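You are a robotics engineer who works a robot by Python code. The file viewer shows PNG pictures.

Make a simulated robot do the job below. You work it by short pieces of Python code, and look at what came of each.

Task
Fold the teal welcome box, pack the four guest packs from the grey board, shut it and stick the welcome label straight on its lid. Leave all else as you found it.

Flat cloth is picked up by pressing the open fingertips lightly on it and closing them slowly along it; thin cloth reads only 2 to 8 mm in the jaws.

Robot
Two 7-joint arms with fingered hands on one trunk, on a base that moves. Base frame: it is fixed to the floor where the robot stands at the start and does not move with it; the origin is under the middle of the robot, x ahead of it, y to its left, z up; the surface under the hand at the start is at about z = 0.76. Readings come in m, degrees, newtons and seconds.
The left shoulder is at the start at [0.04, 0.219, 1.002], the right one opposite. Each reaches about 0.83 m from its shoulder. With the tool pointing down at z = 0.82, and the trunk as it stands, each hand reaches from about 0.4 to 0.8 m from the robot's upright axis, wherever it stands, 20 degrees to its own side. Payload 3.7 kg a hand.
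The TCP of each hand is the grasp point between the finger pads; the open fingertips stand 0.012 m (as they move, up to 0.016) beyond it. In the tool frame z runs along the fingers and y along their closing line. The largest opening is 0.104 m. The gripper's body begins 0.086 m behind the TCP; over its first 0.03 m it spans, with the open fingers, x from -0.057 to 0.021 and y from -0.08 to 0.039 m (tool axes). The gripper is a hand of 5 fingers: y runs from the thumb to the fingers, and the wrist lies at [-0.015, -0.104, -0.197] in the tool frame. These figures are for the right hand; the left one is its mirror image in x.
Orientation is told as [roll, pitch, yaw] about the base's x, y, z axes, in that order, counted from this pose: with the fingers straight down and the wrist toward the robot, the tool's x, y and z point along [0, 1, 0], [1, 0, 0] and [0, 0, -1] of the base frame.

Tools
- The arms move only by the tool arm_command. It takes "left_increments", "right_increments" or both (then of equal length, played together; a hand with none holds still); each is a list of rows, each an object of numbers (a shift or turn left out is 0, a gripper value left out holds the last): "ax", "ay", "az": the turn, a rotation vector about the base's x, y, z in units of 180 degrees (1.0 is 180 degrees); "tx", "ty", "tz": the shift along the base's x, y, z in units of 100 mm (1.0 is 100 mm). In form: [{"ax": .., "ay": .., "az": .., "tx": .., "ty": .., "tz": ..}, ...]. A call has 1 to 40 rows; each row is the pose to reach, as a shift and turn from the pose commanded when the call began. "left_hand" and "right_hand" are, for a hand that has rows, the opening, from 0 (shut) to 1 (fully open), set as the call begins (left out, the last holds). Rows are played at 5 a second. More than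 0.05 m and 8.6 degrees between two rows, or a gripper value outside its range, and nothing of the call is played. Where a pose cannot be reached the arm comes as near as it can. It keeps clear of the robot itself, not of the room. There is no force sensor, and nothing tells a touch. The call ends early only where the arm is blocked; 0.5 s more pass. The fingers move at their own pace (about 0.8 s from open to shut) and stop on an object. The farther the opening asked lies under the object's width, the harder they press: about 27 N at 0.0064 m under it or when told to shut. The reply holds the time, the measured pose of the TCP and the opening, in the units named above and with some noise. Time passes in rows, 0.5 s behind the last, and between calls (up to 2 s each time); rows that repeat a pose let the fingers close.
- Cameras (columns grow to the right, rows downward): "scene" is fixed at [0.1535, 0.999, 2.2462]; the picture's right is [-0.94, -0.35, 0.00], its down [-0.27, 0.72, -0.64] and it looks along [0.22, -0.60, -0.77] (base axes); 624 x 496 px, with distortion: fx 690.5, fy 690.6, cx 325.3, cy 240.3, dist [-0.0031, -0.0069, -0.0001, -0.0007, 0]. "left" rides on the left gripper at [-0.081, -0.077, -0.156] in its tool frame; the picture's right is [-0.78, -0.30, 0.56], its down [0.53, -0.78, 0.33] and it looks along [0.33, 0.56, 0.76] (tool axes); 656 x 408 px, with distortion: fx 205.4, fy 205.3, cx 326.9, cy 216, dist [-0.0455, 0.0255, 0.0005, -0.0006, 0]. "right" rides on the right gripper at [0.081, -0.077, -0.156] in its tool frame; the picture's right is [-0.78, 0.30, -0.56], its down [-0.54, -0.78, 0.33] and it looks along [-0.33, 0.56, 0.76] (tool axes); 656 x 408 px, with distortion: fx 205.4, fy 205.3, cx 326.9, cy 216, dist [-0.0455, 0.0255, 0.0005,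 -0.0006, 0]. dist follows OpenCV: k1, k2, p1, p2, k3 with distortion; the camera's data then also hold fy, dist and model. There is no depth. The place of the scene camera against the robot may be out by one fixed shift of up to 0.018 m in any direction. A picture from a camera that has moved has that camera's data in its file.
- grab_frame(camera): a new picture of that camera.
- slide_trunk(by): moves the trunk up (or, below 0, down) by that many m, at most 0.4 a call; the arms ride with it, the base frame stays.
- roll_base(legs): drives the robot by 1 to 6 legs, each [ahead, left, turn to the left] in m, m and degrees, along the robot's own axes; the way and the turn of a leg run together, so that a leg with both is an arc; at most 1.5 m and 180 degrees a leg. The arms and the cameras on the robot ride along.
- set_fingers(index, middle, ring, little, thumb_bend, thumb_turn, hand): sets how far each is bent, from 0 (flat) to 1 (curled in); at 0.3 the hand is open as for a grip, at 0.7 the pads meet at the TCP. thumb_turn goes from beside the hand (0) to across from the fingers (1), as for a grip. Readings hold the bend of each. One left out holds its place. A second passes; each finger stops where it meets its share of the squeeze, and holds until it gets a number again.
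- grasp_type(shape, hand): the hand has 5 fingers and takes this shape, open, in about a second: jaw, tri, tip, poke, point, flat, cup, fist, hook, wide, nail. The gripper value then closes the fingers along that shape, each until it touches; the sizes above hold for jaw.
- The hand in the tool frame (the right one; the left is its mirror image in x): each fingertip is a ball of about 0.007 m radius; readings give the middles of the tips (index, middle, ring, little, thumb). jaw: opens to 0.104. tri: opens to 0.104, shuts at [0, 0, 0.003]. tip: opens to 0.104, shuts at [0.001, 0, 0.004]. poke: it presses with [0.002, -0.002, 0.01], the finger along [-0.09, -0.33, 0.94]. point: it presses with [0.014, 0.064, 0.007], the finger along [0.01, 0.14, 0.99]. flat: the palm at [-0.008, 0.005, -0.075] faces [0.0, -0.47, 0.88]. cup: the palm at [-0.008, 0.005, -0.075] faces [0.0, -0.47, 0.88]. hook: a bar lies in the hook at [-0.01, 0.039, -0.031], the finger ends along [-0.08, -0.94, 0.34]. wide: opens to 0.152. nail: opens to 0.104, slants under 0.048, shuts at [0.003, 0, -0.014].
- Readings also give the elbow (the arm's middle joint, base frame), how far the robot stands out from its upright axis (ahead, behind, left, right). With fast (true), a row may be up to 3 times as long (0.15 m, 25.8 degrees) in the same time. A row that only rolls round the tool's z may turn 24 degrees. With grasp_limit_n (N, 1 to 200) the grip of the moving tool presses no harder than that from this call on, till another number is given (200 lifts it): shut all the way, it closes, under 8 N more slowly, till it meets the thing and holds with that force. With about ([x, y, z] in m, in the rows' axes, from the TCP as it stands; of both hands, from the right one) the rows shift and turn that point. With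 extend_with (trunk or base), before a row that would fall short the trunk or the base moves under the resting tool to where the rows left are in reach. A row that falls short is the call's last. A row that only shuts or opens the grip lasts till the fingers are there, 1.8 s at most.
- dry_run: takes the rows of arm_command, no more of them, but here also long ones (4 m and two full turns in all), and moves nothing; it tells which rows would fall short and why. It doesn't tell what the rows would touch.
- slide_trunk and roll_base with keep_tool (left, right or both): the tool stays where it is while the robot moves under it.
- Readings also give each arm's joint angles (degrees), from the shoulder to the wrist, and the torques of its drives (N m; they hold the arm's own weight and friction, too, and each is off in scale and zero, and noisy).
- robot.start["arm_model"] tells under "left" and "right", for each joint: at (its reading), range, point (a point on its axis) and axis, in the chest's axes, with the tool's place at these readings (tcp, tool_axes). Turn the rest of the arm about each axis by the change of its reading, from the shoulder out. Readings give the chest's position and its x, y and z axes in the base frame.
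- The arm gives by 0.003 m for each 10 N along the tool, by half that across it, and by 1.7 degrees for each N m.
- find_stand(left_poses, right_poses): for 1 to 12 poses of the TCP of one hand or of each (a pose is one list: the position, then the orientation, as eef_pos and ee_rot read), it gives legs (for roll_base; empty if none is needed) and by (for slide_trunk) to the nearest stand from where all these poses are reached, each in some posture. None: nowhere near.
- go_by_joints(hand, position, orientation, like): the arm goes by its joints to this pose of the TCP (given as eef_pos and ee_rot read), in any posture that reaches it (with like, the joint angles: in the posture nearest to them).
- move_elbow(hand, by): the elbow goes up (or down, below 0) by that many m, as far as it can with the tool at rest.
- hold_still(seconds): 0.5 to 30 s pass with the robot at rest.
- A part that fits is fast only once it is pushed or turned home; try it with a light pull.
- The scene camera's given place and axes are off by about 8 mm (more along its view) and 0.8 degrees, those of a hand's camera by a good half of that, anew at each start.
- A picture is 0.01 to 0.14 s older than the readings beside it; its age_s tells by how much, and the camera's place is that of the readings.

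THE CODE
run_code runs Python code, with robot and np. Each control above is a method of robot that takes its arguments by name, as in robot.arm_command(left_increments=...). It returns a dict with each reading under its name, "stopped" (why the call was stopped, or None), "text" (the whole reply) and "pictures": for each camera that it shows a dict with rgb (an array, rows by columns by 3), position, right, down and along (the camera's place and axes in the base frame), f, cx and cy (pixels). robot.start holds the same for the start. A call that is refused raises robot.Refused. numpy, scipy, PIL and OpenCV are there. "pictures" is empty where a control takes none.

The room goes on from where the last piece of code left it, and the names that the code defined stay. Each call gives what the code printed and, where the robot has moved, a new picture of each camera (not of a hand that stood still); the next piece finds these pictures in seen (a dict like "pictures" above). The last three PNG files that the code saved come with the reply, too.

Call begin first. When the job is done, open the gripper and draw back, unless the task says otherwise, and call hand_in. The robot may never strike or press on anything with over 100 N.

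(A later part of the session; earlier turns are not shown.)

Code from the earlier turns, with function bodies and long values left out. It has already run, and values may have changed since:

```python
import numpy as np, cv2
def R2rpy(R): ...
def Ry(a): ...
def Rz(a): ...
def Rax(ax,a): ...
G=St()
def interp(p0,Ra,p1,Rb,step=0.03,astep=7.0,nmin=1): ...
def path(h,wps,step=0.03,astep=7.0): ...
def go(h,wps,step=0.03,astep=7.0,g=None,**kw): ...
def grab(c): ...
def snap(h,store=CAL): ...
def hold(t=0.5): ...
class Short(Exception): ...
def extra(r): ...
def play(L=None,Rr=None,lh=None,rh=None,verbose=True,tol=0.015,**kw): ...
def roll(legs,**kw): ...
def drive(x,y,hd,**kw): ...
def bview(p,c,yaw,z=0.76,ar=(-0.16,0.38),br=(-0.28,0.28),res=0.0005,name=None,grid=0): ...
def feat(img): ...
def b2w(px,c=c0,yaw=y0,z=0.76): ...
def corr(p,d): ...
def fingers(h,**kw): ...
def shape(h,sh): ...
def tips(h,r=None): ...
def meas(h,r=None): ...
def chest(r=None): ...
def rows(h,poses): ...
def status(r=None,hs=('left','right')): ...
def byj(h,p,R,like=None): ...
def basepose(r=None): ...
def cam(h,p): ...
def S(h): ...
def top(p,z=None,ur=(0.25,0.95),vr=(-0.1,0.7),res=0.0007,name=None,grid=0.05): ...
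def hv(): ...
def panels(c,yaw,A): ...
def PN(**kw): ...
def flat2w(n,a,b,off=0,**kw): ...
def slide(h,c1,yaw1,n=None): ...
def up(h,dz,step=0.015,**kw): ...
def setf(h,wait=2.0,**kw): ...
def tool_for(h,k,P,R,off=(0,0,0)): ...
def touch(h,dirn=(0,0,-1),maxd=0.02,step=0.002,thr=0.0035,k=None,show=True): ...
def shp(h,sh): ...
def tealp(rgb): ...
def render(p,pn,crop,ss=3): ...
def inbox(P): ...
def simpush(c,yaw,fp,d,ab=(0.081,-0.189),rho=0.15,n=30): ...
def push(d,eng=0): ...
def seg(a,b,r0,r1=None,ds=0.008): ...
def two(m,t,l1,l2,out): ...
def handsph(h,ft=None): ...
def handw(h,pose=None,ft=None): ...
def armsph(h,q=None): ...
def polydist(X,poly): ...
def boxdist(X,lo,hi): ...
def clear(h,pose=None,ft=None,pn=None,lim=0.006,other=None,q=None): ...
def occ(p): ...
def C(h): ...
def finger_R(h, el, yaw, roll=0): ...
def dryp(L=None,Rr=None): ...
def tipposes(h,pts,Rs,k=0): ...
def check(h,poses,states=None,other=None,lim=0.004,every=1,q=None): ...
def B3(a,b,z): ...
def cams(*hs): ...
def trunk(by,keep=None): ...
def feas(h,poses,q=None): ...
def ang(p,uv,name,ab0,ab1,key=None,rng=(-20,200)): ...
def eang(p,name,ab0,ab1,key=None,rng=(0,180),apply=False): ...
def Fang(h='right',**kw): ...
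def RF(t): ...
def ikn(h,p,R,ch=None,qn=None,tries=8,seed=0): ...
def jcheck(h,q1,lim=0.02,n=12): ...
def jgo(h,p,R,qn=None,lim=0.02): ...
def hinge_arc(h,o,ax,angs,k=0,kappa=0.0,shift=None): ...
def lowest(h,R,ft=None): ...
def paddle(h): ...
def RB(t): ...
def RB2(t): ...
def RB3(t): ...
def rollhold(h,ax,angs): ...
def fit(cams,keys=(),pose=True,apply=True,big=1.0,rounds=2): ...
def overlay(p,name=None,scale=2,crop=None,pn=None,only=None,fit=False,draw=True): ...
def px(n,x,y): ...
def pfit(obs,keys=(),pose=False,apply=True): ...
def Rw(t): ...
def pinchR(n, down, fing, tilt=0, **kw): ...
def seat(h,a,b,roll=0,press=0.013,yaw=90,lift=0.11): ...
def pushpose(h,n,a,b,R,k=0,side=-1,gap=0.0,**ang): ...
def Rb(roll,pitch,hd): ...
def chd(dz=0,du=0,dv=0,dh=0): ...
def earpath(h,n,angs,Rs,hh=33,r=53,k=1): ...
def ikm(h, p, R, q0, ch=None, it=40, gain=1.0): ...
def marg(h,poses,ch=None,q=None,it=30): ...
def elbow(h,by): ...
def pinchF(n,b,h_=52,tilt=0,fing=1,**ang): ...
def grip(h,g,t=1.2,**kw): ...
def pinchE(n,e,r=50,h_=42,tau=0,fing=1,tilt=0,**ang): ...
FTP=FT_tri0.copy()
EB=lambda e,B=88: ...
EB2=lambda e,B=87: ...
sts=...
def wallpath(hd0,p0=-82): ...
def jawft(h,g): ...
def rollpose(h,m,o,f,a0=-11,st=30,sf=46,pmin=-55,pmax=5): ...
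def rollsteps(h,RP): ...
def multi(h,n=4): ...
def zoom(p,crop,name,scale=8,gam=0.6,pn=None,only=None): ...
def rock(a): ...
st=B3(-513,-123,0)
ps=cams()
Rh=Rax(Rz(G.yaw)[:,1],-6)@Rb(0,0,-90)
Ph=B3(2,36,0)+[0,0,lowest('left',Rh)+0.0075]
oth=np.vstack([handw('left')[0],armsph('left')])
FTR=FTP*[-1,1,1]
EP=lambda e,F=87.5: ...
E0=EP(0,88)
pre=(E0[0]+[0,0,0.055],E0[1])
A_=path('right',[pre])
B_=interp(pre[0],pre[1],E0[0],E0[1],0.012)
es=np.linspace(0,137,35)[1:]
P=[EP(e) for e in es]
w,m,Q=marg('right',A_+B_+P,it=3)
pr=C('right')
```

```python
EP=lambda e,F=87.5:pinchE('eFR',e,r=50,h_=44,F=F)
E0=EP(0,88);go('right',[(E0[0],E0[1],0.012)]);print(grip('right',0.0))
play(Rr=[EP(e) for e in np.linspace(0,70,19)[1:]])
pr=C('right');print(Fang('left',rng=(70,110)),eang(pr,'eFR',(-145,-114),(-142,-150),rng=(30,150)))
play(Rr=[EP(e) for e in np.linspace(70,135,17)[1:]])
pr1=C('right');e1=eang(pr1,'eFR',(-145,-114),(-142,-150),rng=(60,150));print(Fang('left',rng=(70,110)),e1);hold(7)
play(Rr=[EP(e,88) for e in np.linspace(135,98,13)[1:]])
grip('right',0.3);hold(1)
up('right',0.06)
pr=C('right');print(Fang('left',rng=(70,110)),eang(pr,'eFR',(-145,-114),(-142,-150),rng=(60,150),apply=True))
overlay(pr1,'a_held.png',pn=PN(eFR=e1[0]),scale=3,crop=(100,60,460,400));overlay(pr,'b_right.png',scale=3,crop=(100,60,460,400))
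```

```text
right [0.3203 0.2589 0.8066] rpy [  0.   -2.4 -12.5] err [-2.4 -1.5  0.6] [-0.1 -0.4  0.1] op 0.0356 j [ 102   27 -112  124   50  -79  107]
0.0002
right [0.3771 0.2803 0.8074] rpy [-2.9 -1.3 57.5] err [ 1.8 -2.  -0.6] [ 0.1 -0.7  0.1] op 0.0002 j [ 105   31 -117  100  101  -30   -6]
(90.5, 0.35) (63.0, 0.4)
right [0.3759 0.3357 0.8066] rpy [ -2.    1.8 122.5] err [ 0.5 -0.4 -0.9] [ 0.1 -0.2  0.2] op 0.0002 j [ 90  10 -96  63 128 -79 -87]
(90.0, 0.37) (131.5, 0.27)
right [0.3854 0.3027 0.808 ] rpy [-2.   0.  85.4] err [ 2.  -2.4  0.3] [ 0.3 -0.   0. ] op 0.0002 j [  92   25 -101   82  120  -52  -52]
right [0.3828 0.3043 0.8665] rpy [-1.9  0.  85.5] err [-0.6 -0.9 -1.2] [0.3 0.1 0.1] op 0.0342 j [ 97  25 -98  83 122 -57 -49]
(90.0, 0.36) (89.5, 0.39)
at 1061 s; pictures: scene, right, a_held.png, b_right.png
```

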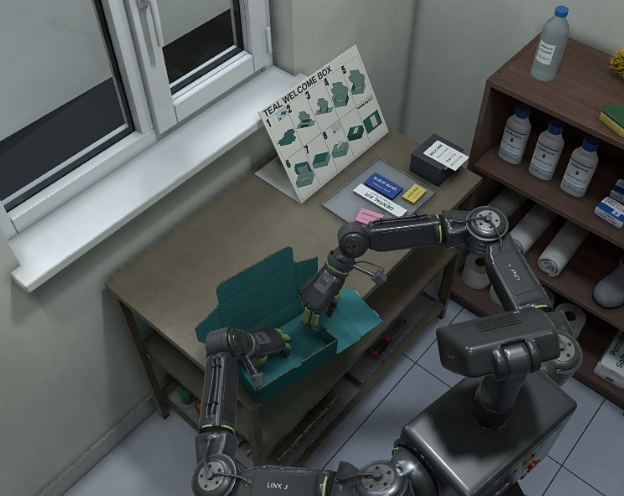

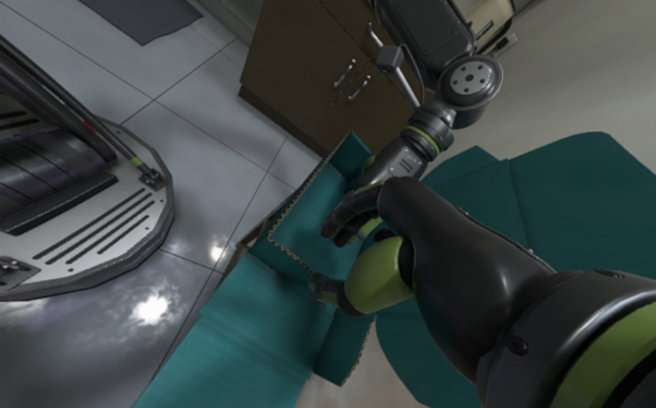

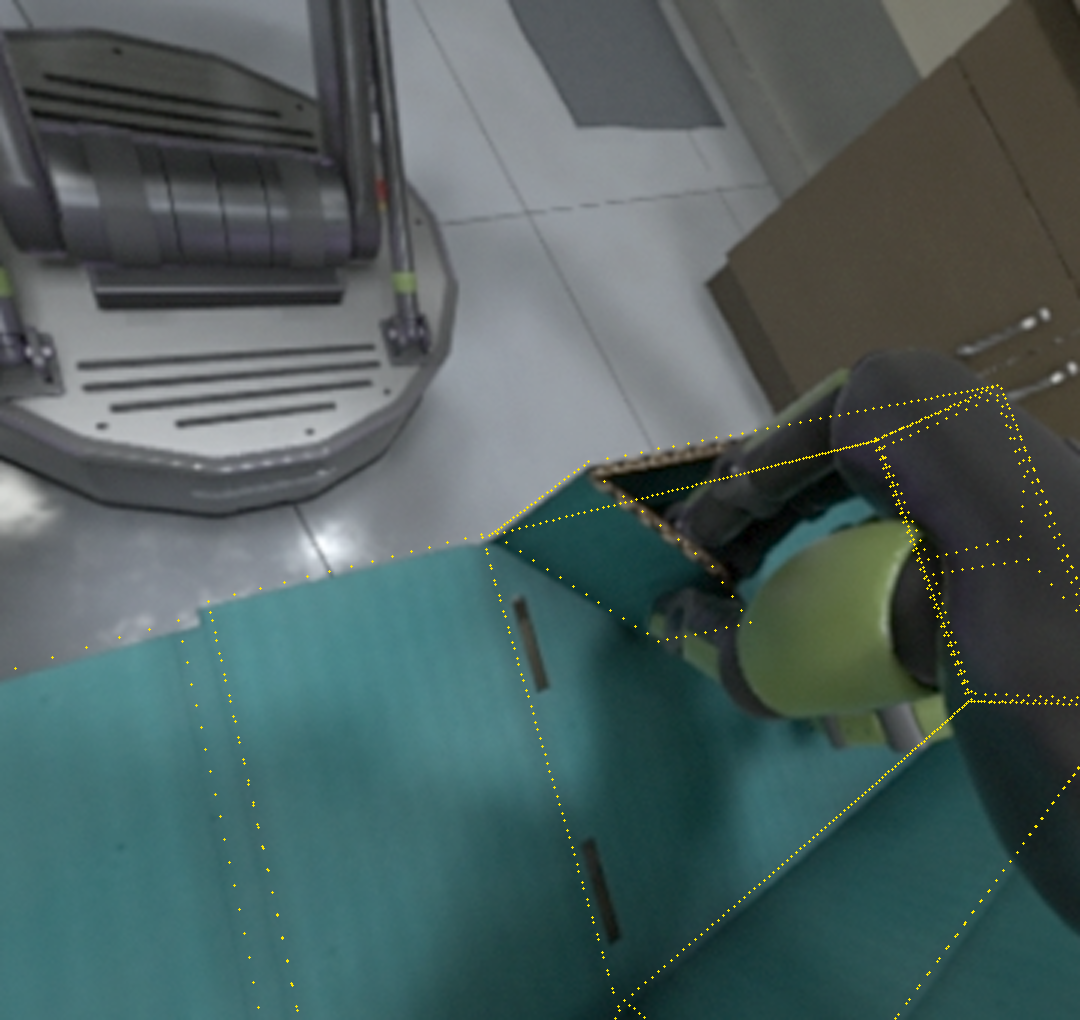

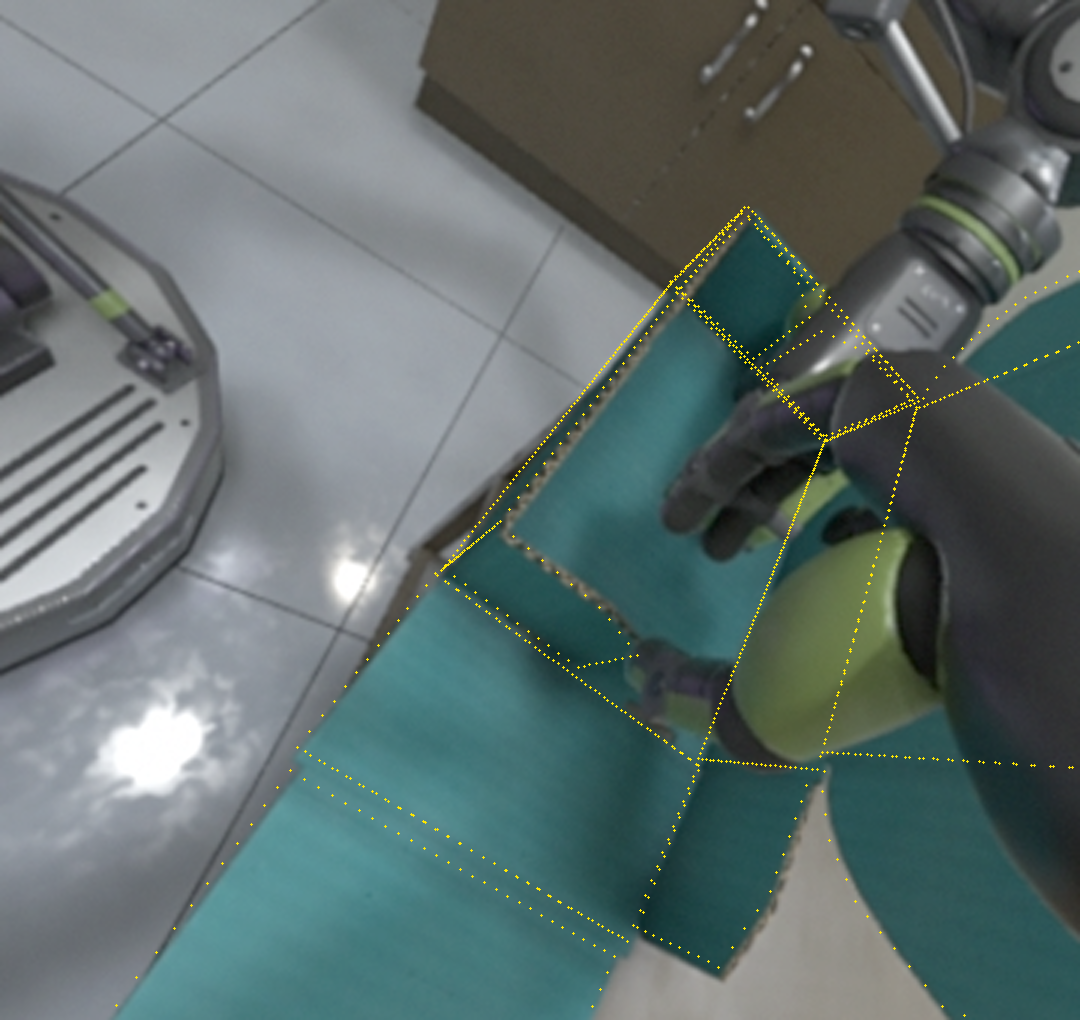

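```python
ps=cams();G.A['eFR']=92;G.A['F']=88.5;fit(ps,(),pose=True)
EB=lambda e,B=88.5:pinchE('eBR',e,tau=40,fing=-1,tilt=12,B=B)
E0=EB(0);pre=(E0[0]-E0[1][:,2]*0.06,E0[1]);print(R2rpy(E0[1]))
A_=path('right',[(B3(-30,-190,140),Rb(0,0,80)),(B3(20,-220,130),Rb(28,11,26)),pre])
B_=interp(pre[0],pre[1],E0[0],E0[1],0.012);es=np.linspace(0,84,22)[1:];P=[EB(e) for e in es]
w,m,Q=marg('right',A_+B_+P,it=3);print(w,m,feas('right',A_+B_+P));bad=False
for i,p_ in enumerate(A_+B_):
    c=clear('right',p_,other=oth,q=Q[i],lim=0.008)
    if c:print(i,len(A_),c);bad|=min(c.values())<2
for i in range(0,len(P),4):
    print(round(es[i]),{k:v for k,v in clear('right',P[i],ft=FTR,pn=PN(eBR=es[i]),other=oth,q=Q[len(A_+B_)+i]).items() if not k.startswith('eBR')})
assert not bad
play(Rr=A_)
pr=C('right');overlay(pr,'b_right.png',scale=3,crop=(100,60,460,400))
```

```text
fit [0.4343 0.402 ] -13.0 {}
[40.83109117 10.65063451 -5.16999998]
0.327 1 0.00029521414135428133
4 {}
20 {}
36 {}
52 {}
68 {}
84 {}
right [0.4761 0.1866 0.8484] rpy [40.8 10.3 -5.2] err [ 0.2 -0.8 -0.2] [-0.1 -0.3 -0. ] op 0.0342 j [  99   37 -114   77  124  -32   33]
at 1066 s; pictures: scene, right, b_right.png
```

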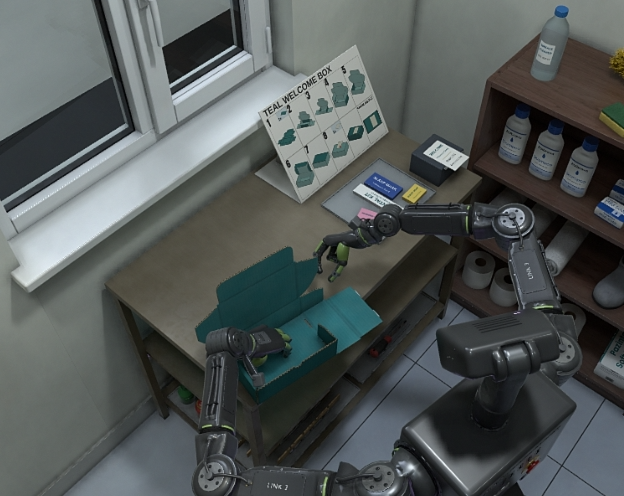

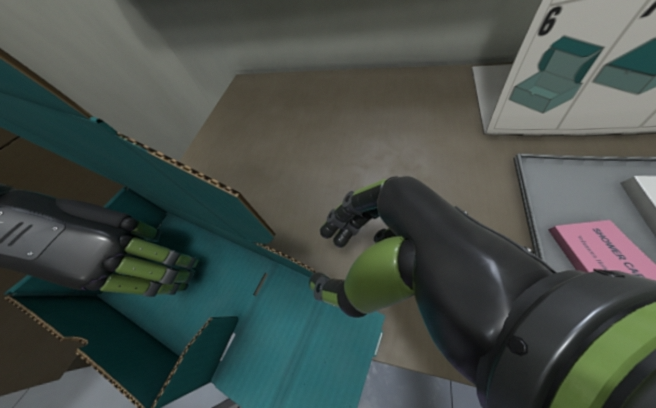

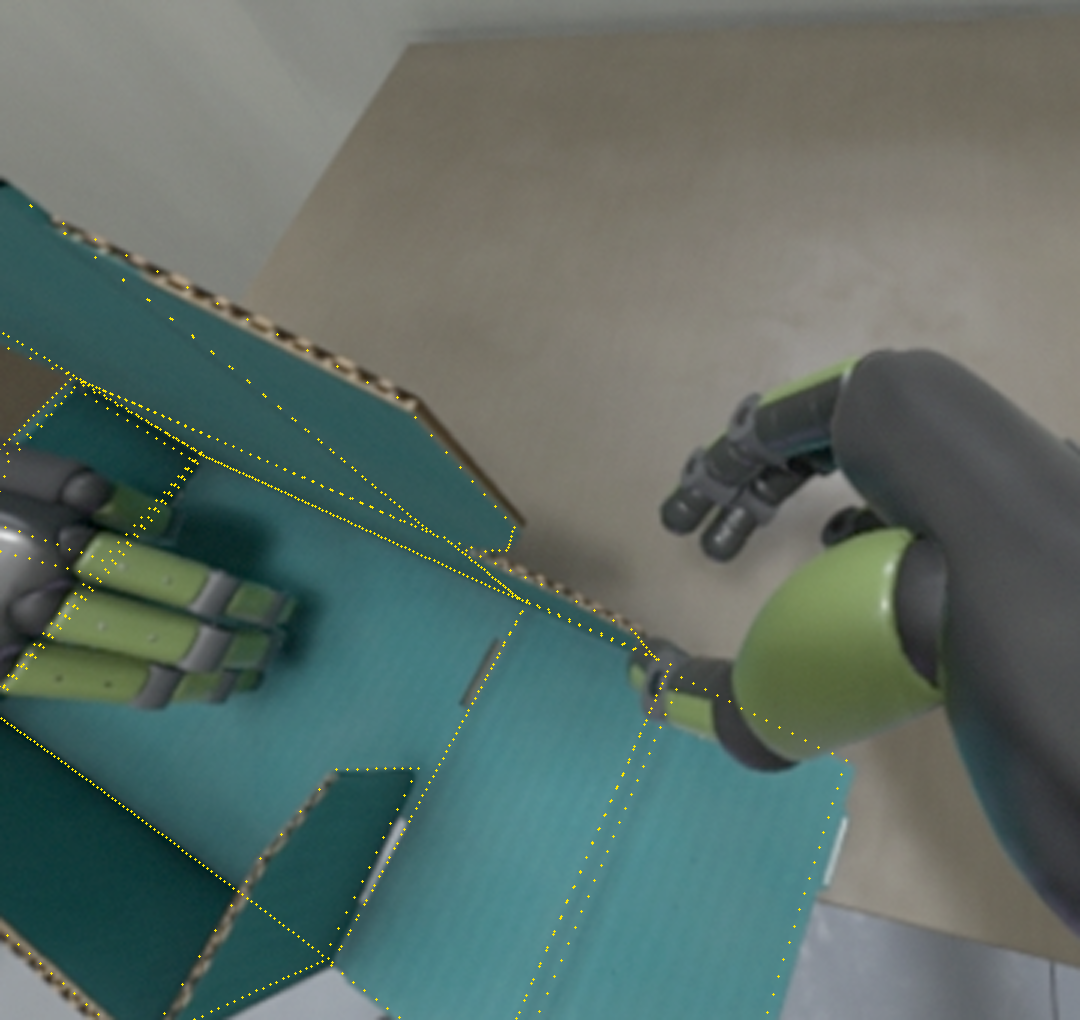

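```python
play(Rr=B_);print(grip('right',0.0))
P=[EB(e,88) for e in np.linspace(0,74,19)[1:]];print(feas('right',P));play(Rr=P)
try: play(Rr=[EB(e,88) for e in (78,82)])
except Short: pass
hold(4)
go('right',[EB(e,88) for e in np.linspace(78,53,8)])
grip('right',0.3)
p_,R_=G.cmd['right'];go('right',[(p_-R_[:,2]*0.065,R_,0.015)])
pr=C('right');G.A['eBR']=54;print(eang(pr,'eBR',(145,-114),(142,-150),rng=(10,100)))
overlay(pr,'b_right.png',scale=3,crop=(100,60,460,400))
```

```text
right [0.4713 0.2253 0.8025] rpy [40.8 10.3 -5.2] err [ 0.3 -2.  -1.5] [-0.1 -0.3 -0. ] op 0.0342 j [  97   32 -120   79  122  -23   38]
0.0
0.00028599889630716627
right [0.433  0.2705 0.8061] rpy [ 38.8   9.7 -80.4] err [ 0.2 -2.8  0.4] [-0.3 -0.1 -0.9] op 0.0 j [  59   13  -70  100   15 -109  149]
right [0.4326 0.2775 0.8047] rpy [ 38.9   9.1 -88. ] err [-0.3 -2.8 -1. ] [-0.6 -0.2 -0.5] op 0.0 j [  59    8  -70   96   13 -115  154]
right [0.4376 0.2532 0.8052] rpy [ 39.2  10.1 -58.8] err [ 0.6 -2.3 -0.2] [-0.4 -0.3 -0.4] op 0.0 j [ 59  26 -69 107  23 -89 132]
right [0.4057 0.2267 0.8544] rpy [ 39.1  10.3 -58.6] err [-1.1  0.6 -0.5] [-0.3 -0.1 -0.1] op 0.0306 j [ 62  32 -64 117  29 -95 131]
(50.5, 0.05)
at 1088 s; pictures: scene, right, b_right.png
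```

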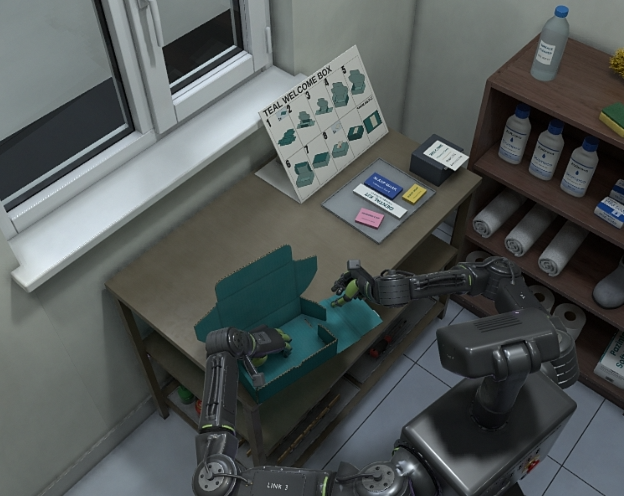

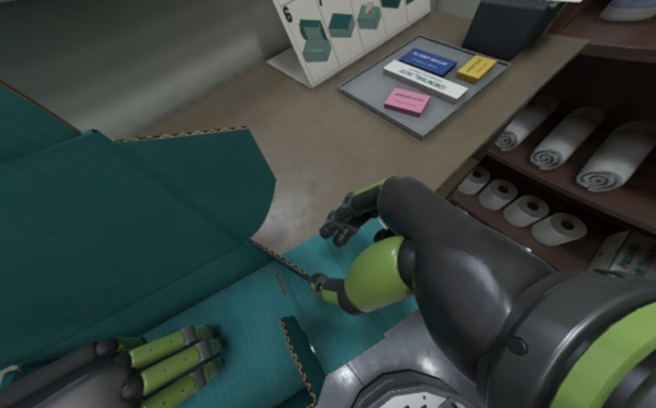

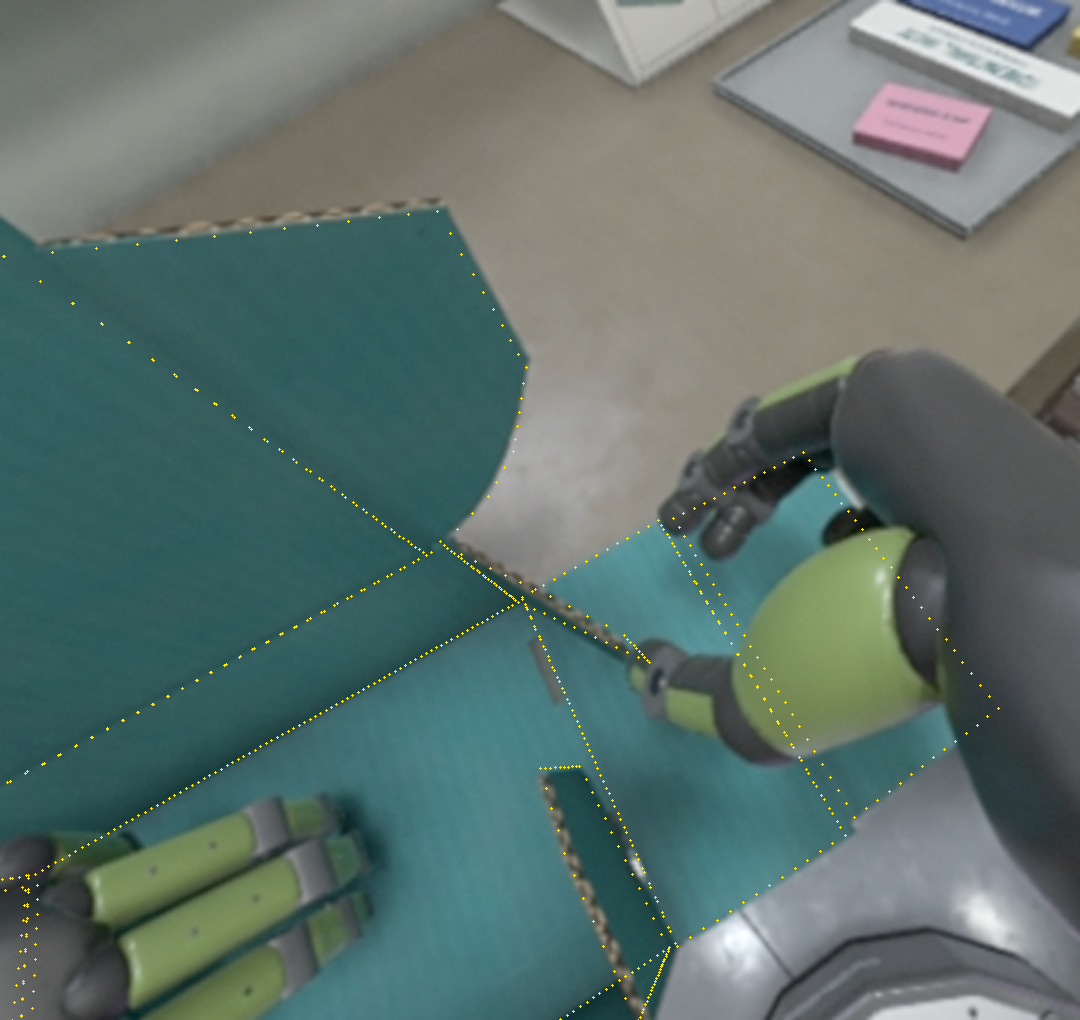

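```python
G.A['eBR']=55;G.A['B']=87.5;G.A['lid']=-0.5;G.A['wR']=0
for tau,tilt in((22,-9),(26,-9),(26,-13),(30,-10),(30,-15)):
    es=np.linspace(55,132,7);P=[pinchE('eBR',e,tau=tau,fing=1,tilt=tilt,B=88,r=50,h_=44) for e in es]
    w,m,Q=marg('right',P,q=[70,20,-62,60,110,-80,-99],it=25);c={}
    for i,(e,ps_) in enumerate(zip(es,P)):
        for k,v in clear('right',ps_,ft=None if i==0 else FTR,pn=PN(eBR=e),other=oth,lim=0.008,q=Q[i]).items():
            if not k.startswith('eBR'):c[k]=(int(e),v) if v<c.get(k,(0,99))[1] else c[k]
    print(tau,tilt,w,m,c)
```

```text
22 -9 0.0 36 {'wR:palm': (55, 7), 'eFR:index': (67, 7), 'eFR:thumb': (119, 2), 'OTHER:index': (132, 20)}
26 -9 0.0 39 {'eFR:index': (67, 5), 'eFR:thumb': (119, 0), 'OTHER:index': (132, 18)}
26 -13 0.0 35 {'eFR:index': (80, 5), 'eFR:thumb': (119, -2), 'OTHER:index': (132, 18)}
30 -10 0.0 40 {'eFR:index': (80, 4), 'eFR:thumb': (119, -2), 'OTHER:index': (132, 15)}
30 -15 0.0 36 {'eFR:index': (80, 4), 'eFR:thumb': (119, -4), 'OTHER:index': (132, 16)}
at 1088 s; pictures: none, as the robot has not moved
```

```python
EB2=lambda e,B=88:pinchE('eBR',e,tau=22,fing=1,tilt=-9,B=B,r=50,h_=44)
E0=EB2(55);pre=(E0[0]+Rz(G.yaw)@[-0.022,-0.022,0.055],E0[1])
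A_=path('right',[(B3(-30,-210,130),Rb(15,5,17)),(B3(-20,-210,130),Rb(0,0,77)),pre])
B_=interp(pre[0],pre[1],E0[0],E0[1],0.012)
print(feas('right',A_+B_+[EB2(e) for e in range(60,135,10)]))
w,m,Q=marg('right',A_+B_,it=3);print(w,m);bad=False
for i,p_ in enumerate(A_+B_):
    c=clear('right',p_,other=oth,q=Q[i],lim=0.006)
    if c:print(i,len(A_),c);bad|=min(c.values())<1
assert not bad
play(Rr=A_);play(Rr=B_)
pr0=C('right');overlay(pr0,'a_before.png',scale=3,crop=(100,60,460,400))
print(grip('right',0.0))
play(Rr=[EB2(e) for e in np.linspace(55,132,20)[1:]]);hold(5)
play(Rr=[EB2(e) for e in np.linspace(132,97,12)[1:]])
grip('right',0.28);hold(0.5)
p_,R_=G.cmd['right'];go('right',[(p_+Rz(G.yaw)@[-0.015,-0.005,0.06],R_,0.012),(B3(-10,-170,140),Rb(0,-10,80))])
ps=cams();G.A['eBR']=95;fit(ps,(),pose=True)
overlay(ps[2],'b_right.png',scale=3,crop=(100,60,460,400));overlay(ps[1],'c_left.png',scale=3,crop=(136,0,436,280))
```

```text
0.00027196466047616673
0.0 24
right [0.4093 0.2396 0.8607] rpy [-20.6  -9.7 115.5] err [-0.7 -1.  -1.7] [0.1 0.1 0.3] op 0.0306 j [ 70  26 -56  70 111 -86 -92]
right [0.4385 0.2554 0.8071] rpy [-20.4  -9.7 115.3] err [ 2.1 -1.8 -0.3] [0.  0.3 0.2] op 0.0306 j [  68   20  -58   58  108  -84 -100]
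0.0
right [0.4535 0.3139 0.8052] rpy [-20.6  -7.   38. ] err [-0.5 -3.  -2.1] [ 0.   0.1 -0.2] op 0.0 j [ 62  18 -67  96  32 -69  17]
right [0.4364 0.2911 0.8069] rpy [-20.2  -8.3  73.1] err [ 0.7 -1.8 -0.8] [ 0.1  0.  -0. ] op 0.0 j [ 65  30 -67  93  74 -51 -34]
right [0.3882 0.2358 0.9015] rpy [ -0.1 -10.1  67.3] err [ 1.9 -2.8 -1.5] [ 0.1 -0.1  0.3] op 0.0288 j [ 72  37 -57  92  98 -70 -30]
fit [0.4337 0.4009] -13.3 {}
at 1117 s; pictures: scene, right, a_before.png, b_right.png, c_left.png
```

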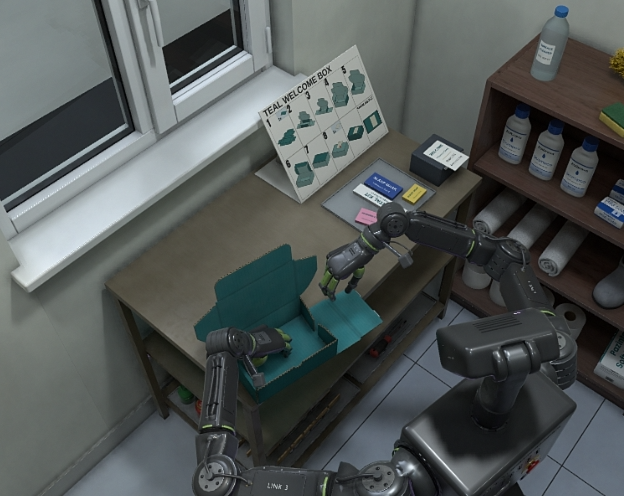

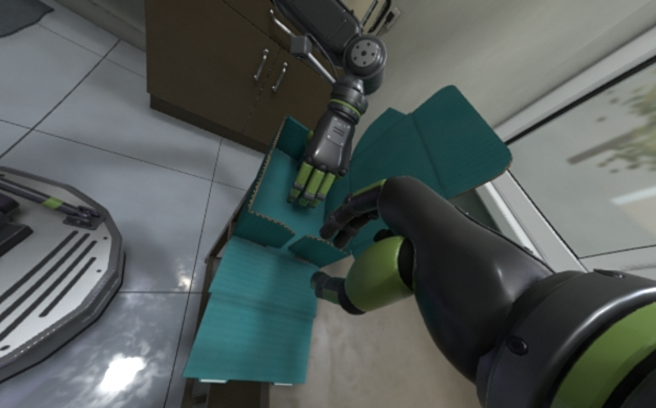

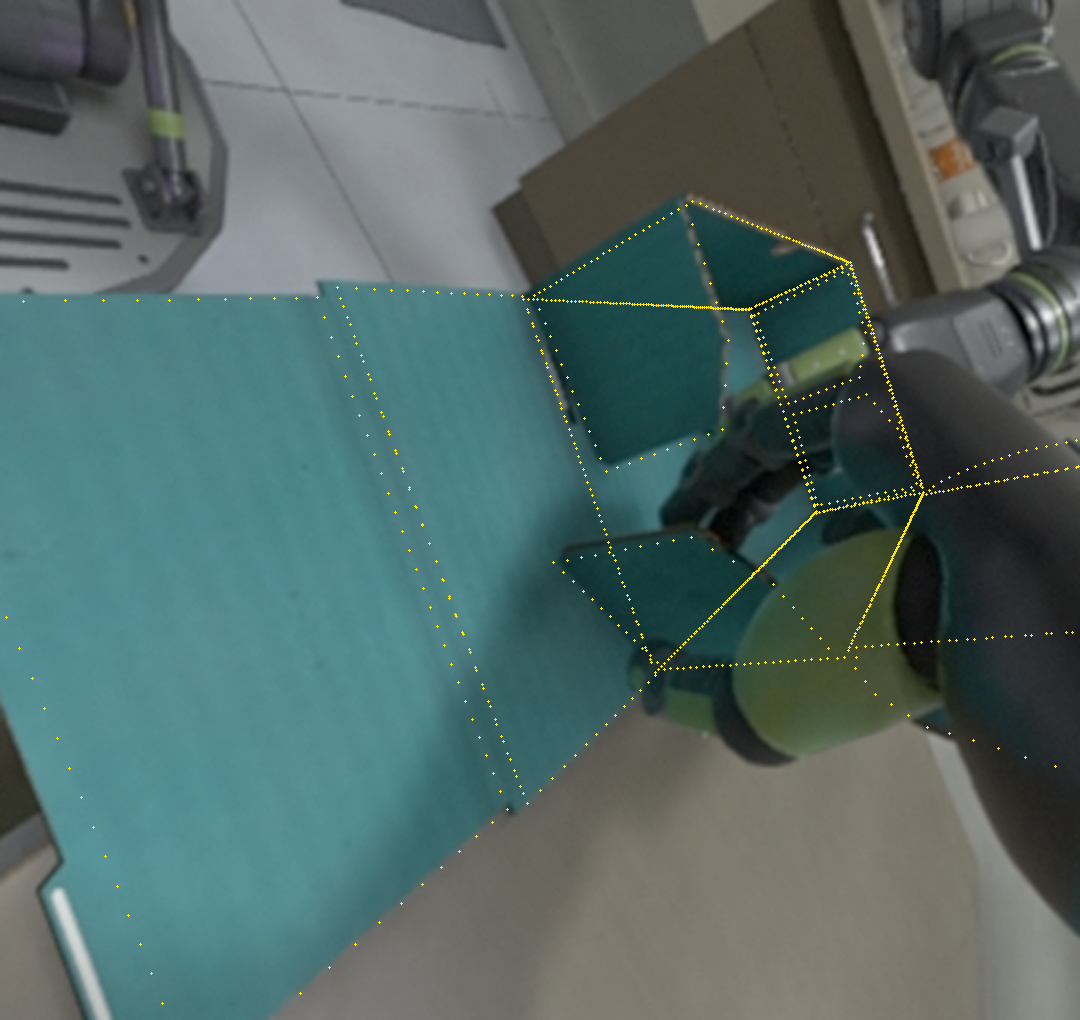

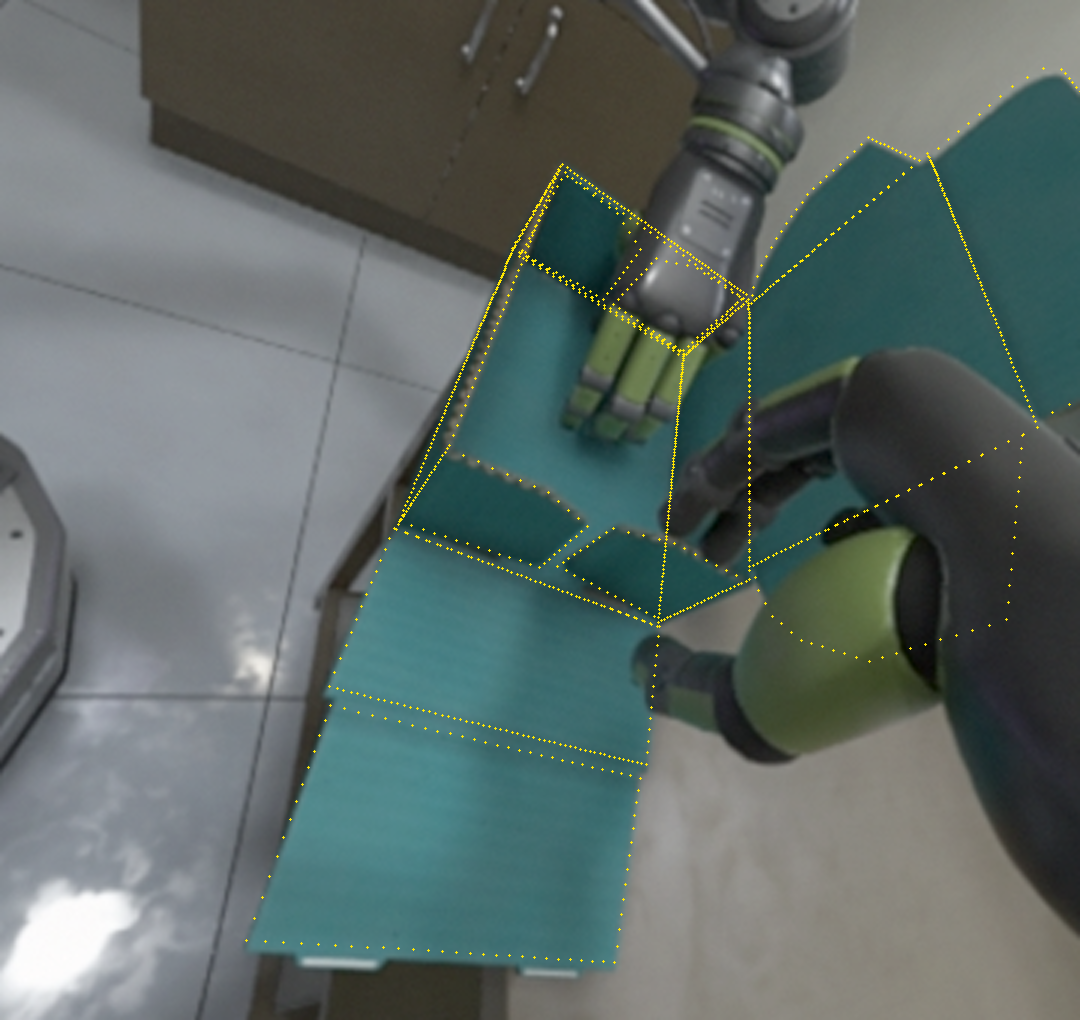

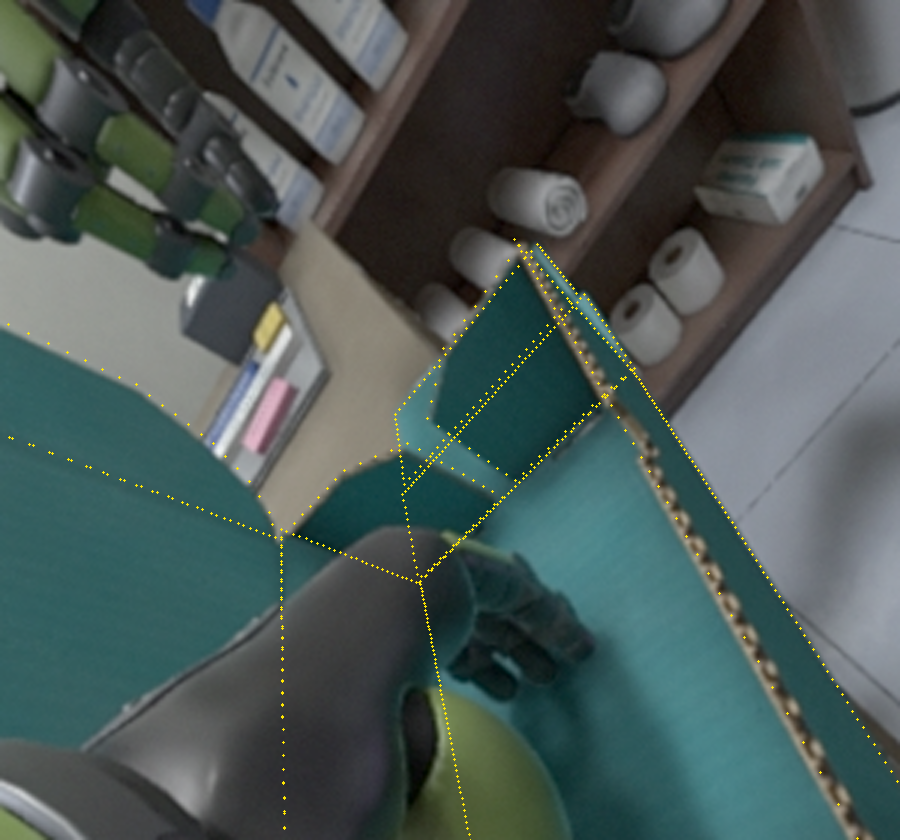

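```python
G.A['eBR']=96
go('right',[(B3(-80,-320,130),Rb(0,-35,75))],verbose=False)
paddle('right')
elbow('right',-0.2)
oldL=G.cmd['left'];up('left',0.022,step=0.008,verbose=False)
trunk(-0.09,keep='left')
go('left',[oldL],step=0.005,tol=0.03)
stsR=[dict(oR=s['oL'],iR=s['iL']) for s in sts]+[dict(oR=90,iR=118),dict(oR=90,iR=126)]
def wallpathR(hd0,a0,p0=-82):
    P=[]
    for s in stsR:
        tot=s['oR']+s['iR'];pit=np.interp(tot,[0,45,98,140,200,216],[p0,-75,-58,-30,0,10]);hd=np.interp(tot,[10,70],[hd0,90])
        P.append(pushpose('right','iR',a0,-(194+52),Rb(0,pit,hd),k=1,**s)[0])
    return P
oth=np.vstack([handw('left')[0],armsph('left')])
for hd0,a0 in((70,-35),(62,-30)):
    P=wallpathR(hd0,a0)
    A_=path('right',[(B3(-85,-335,20),P[0][1]),(P[0][0]+Rz(G.yaw)@[-0.04,-0.075,-0.005],P[0][1]),(P[0][0],P[0][1],0.02)])
    w,m,Q=marg('right',A_+P,it=6);print(hd0,a0,w,m,feas('right',A_+P))
    for i,p_ in enumerate(A_+P):
        s=stsR[i-len(A_)] if i>=len(A_) else {}
        c={k:v for k,v in clear('right',p_,pn=PN(**s),other=oth,q=Q[i],lim=0.012).items() if not(s and k.startswith('iR'))}
        if c:print(i,s,c)
```

```text
None ['right hand out of reach, approached as far as the arm can: row 1'] [0.0394, 0.0309, 0.7899]
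right [0.2837 0.1049 0.8932] rpy [  0.  -35.3  61.7] err [ 1.4 -3.   0.2] [ 0.3 -0.1 -0. ] op 0.0032 j [  26   18   22  106   89 -106  -45]
None [] [0.0462, 0.4062, 0.9605] [-0.197, 0.274]
left [0.4404 0.435  0.785 ] rpy [   6.    -0.1 -102.6] err [0. 0. 0.] [0. 0. 0.] op 0.0737 j [ 76  41 -63  86 102 -78 -52]
right [0.2829 0.1046 0.8012] rpy [  0.  -35.1  61.7] err [0. 0. 0.] [0. 0. 0.] op 0.0032 j [  26   18   22  107   89 -106  -44]
left [0.4401 0.4357 0.7737] rpy [   6.6   -0.8 -102.4] err [-1.5 -1.  15. ] [-0.9 -0.4  0.2] op 0.0741 j [ 74  41 -63  85 102 -76 -54]
70 -35 0.0 1 0.00015713137275496654
33 {'oR': 90, 'iR': 110} {'OTHER:ring': 18}
34 {'oR': 90, 'iR': 118} {'OTHER:ring': 14}
35 {'oR': 90, 'iR': 126} {'OTHER:ring': 10, 'OTHER:middle': 19}
62 -30 0.0 1 9.672990851933381e-05
33 {'oR': 90, 'iR': 110} {'OTHER:ring': 18}
34 {'oR': 90, 'iR': 118} {'OTHER:ring': 14, 'OTHER:middle': 19}
35 {'oR': 90, 'iR': 126} {'OTHER:ring': 10, 'OTHER:middle': 16}
at 1140 s; pictures: scene, right
```

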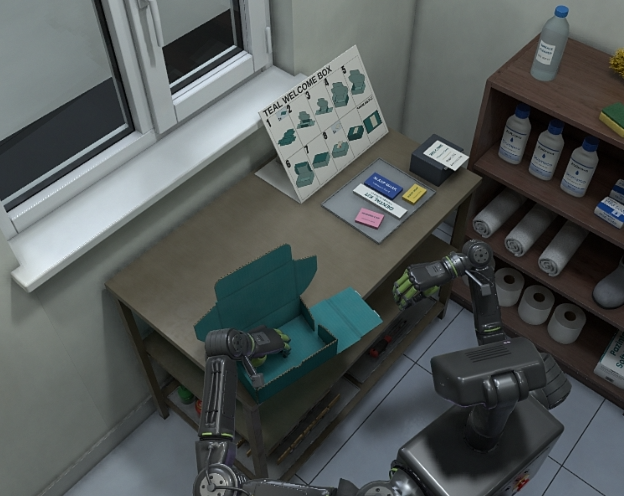

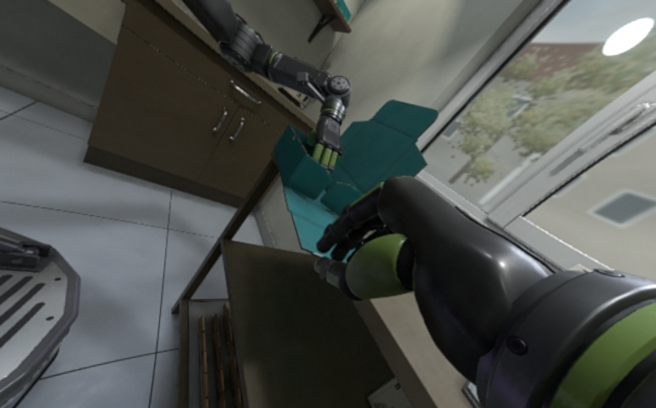

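```python
elbow('right',0.03)
P=wallpathR(70,-33)
A_=path('right',[(B3(-85,-335,20),P[0][1]),(P[0][0]+Rz(G.yaw)@[-0.04,-0.075,-0.005],P[0][1]),(P[0][0],P[0][1],0.02)])
play(Rr=A_)
pr=C('right');overlay(pr,'a_under.png',scale=2)
go('right',P[1:8],step=0.012)
ps=cams();pn=PN(**stsR[7])
overlay(ps[0],'b_scene.png',fit=True,pn=pn);overlay(ps[1],'c_left.png',pn=pn,scale=3,crop=(0,0,436,280))
```

```text
None [] [-0.0342, -0.0165, 0.7246]
right [0.281  0.1042 0.8017] rpy [ -0.1 -35.2  61.9] err [-1.9 -0.4  0.5] [ 0.  -0.1  0.1] op 0.0032 j [ 21  35  10 106 101 -88 -46]
right [0.3351 0.177  0.6973] rpy [ -2.6 -82.1  59.2] err [ 0.  -1.2 -0.5] [-0.1 -0.4 -0.1] op 0.0032 j [ 11  10   8  74 129 -81 -99]
right [0.3472 0.2252 0.8696] rpy [ -0.2 -68.2  75.6] err [ 0.1 -1.1  1.5] [-0.1 -0.1  0. ] op 0.0031 j [ 31  21  -6  92 123 -73 -63]
at 1150 s; pictures: scene, right, a_under.png, b_scene.png, c_left.png
```

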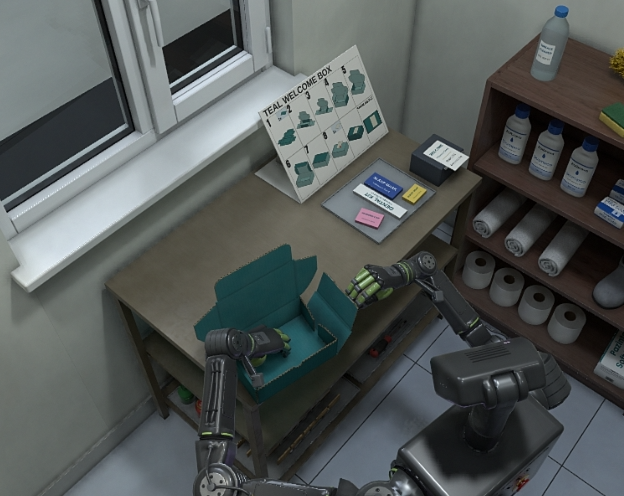

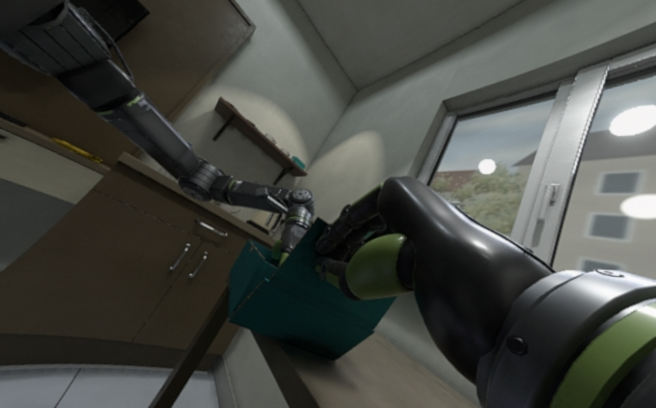

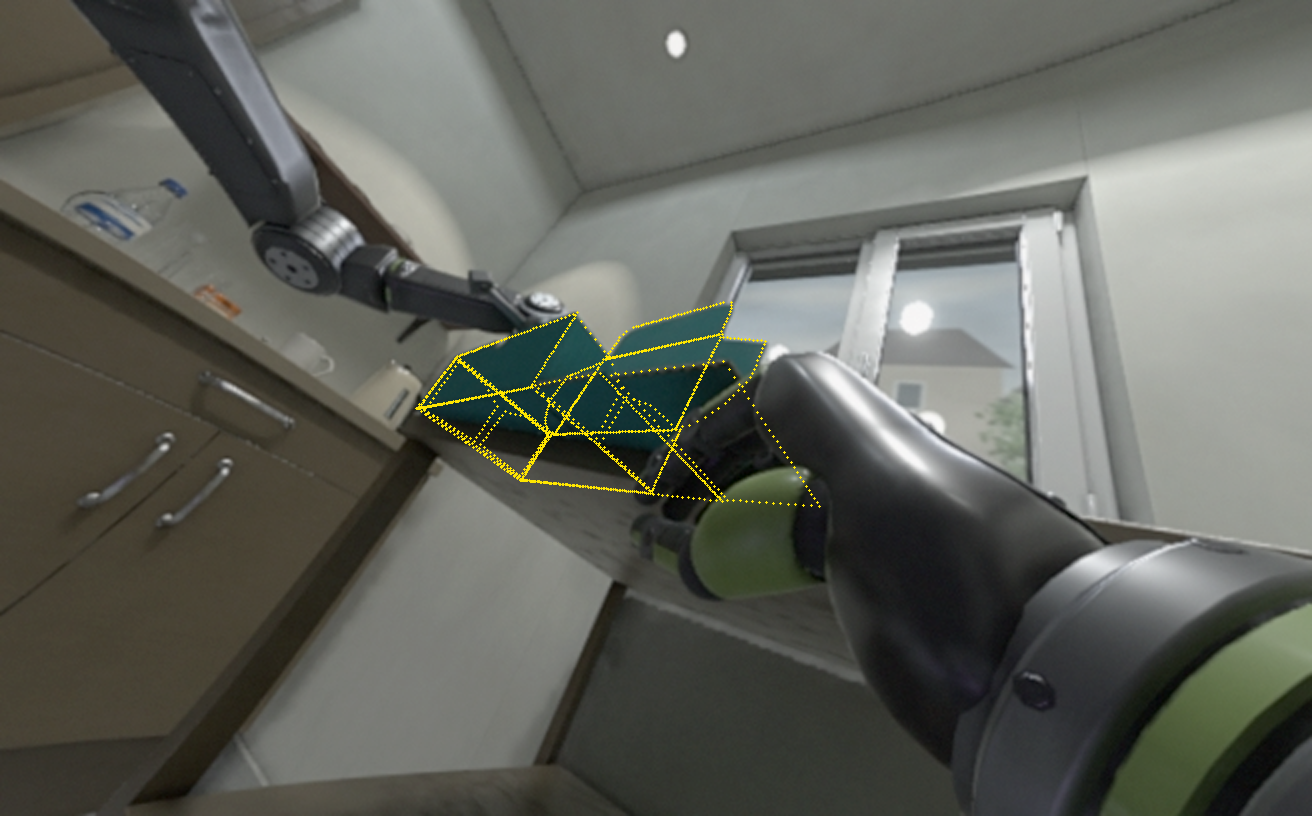

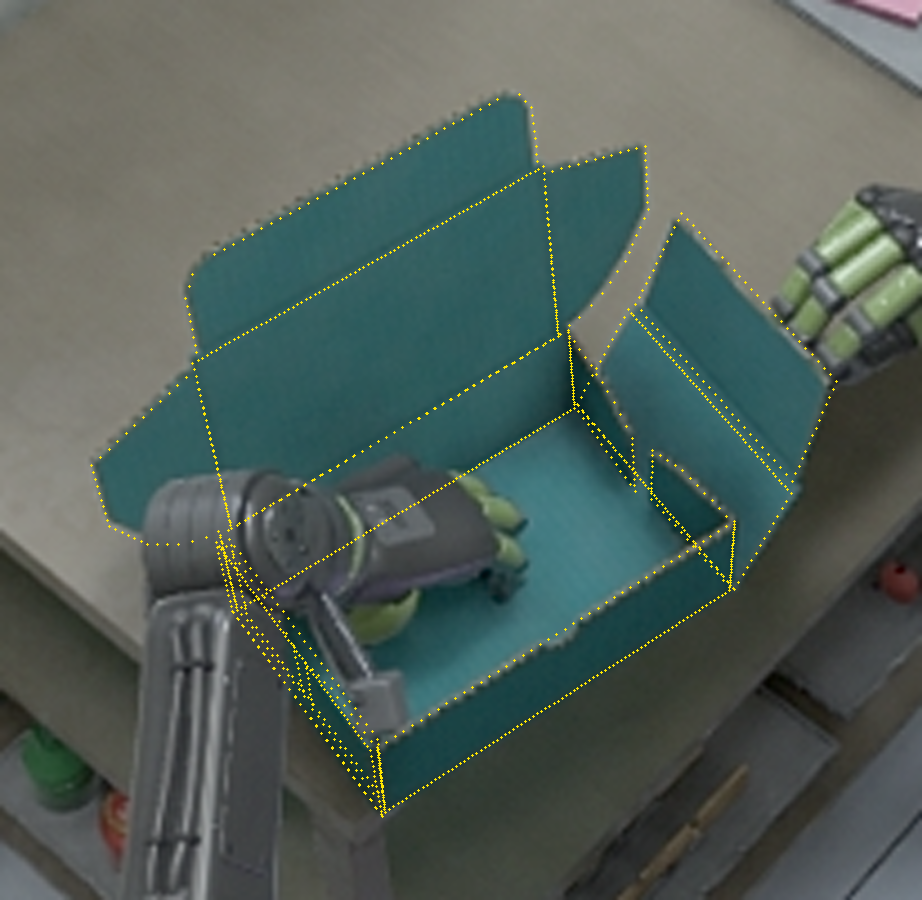

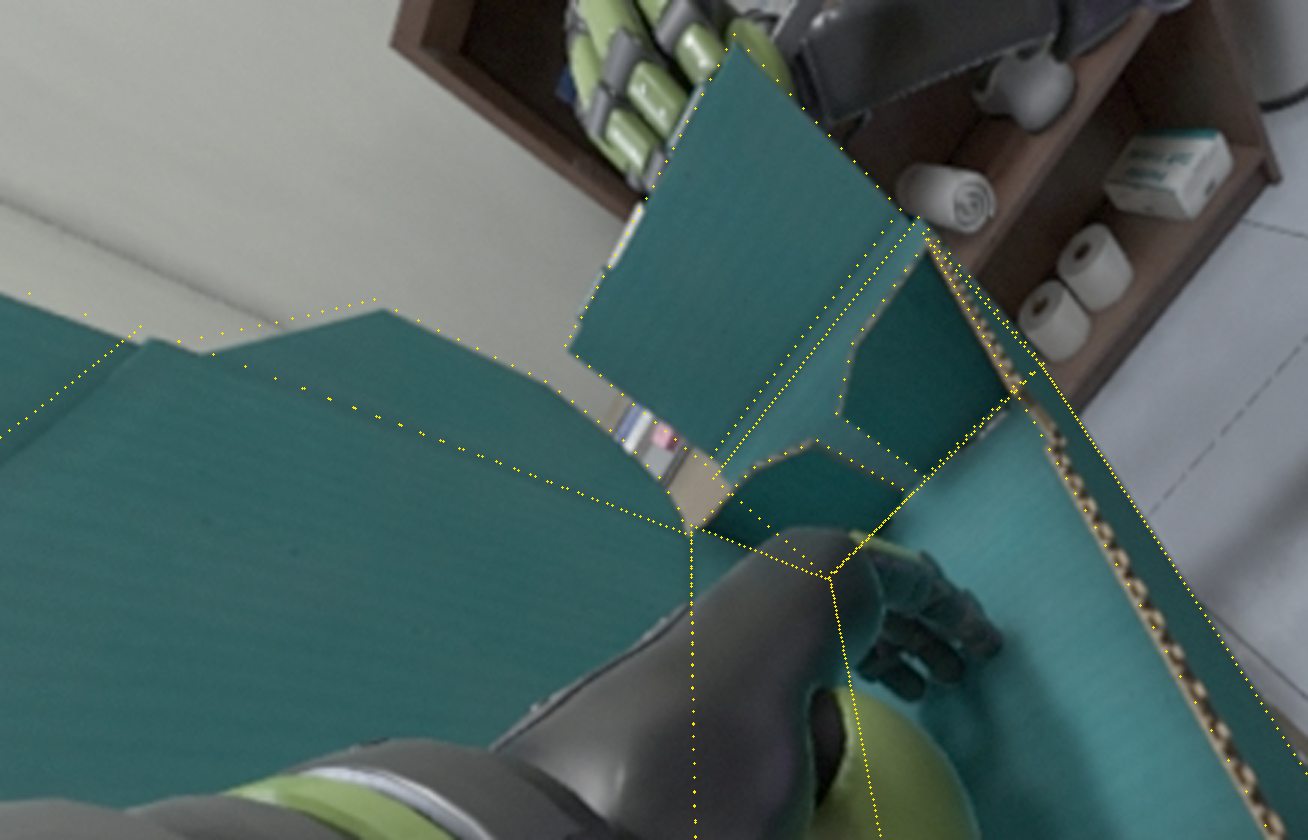

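```python
go('right',P[8:11],step=0.012)
pl=C('left');overlay(pl,'a_90.png',pn=PN(**stsR[10]),scale=3,crop=(0,0,436,280))
go('right',P[11:16],step=0.008)
ps=cams();pn=PN(**stsR[15])
overlay(ps[2],'b_right.png',pn=pn,scale=3,crop=(100,60,460,400));overlay(ps[1],'c_left.png',pn=pn,scale=3,crop=(0,0,436,280));print(Fang('left',rng=(80,100)))
```

```text
right [0.3623 0.2921 0.8888] rpy [ -0.5 -57.8  77.3] err [-0.2  1.1 -0.3] [-0.3 -0.2  0.2] op 0.0021 j [ 40  20 -17  95 112 -68 -52]
right [0.3748 0.3462 0.8608] rpy [  0.1 -14.4  76.9] err [-0.5  1.1  1.6] [-0.1  0.1  0.2] op 0.0033 j [ 68  17 -44  90  89 -81 -26]
(88.0, 0.35)
at 1154 s; pictures: scene, right, a_90.png, b_right.png, c_left.png
```

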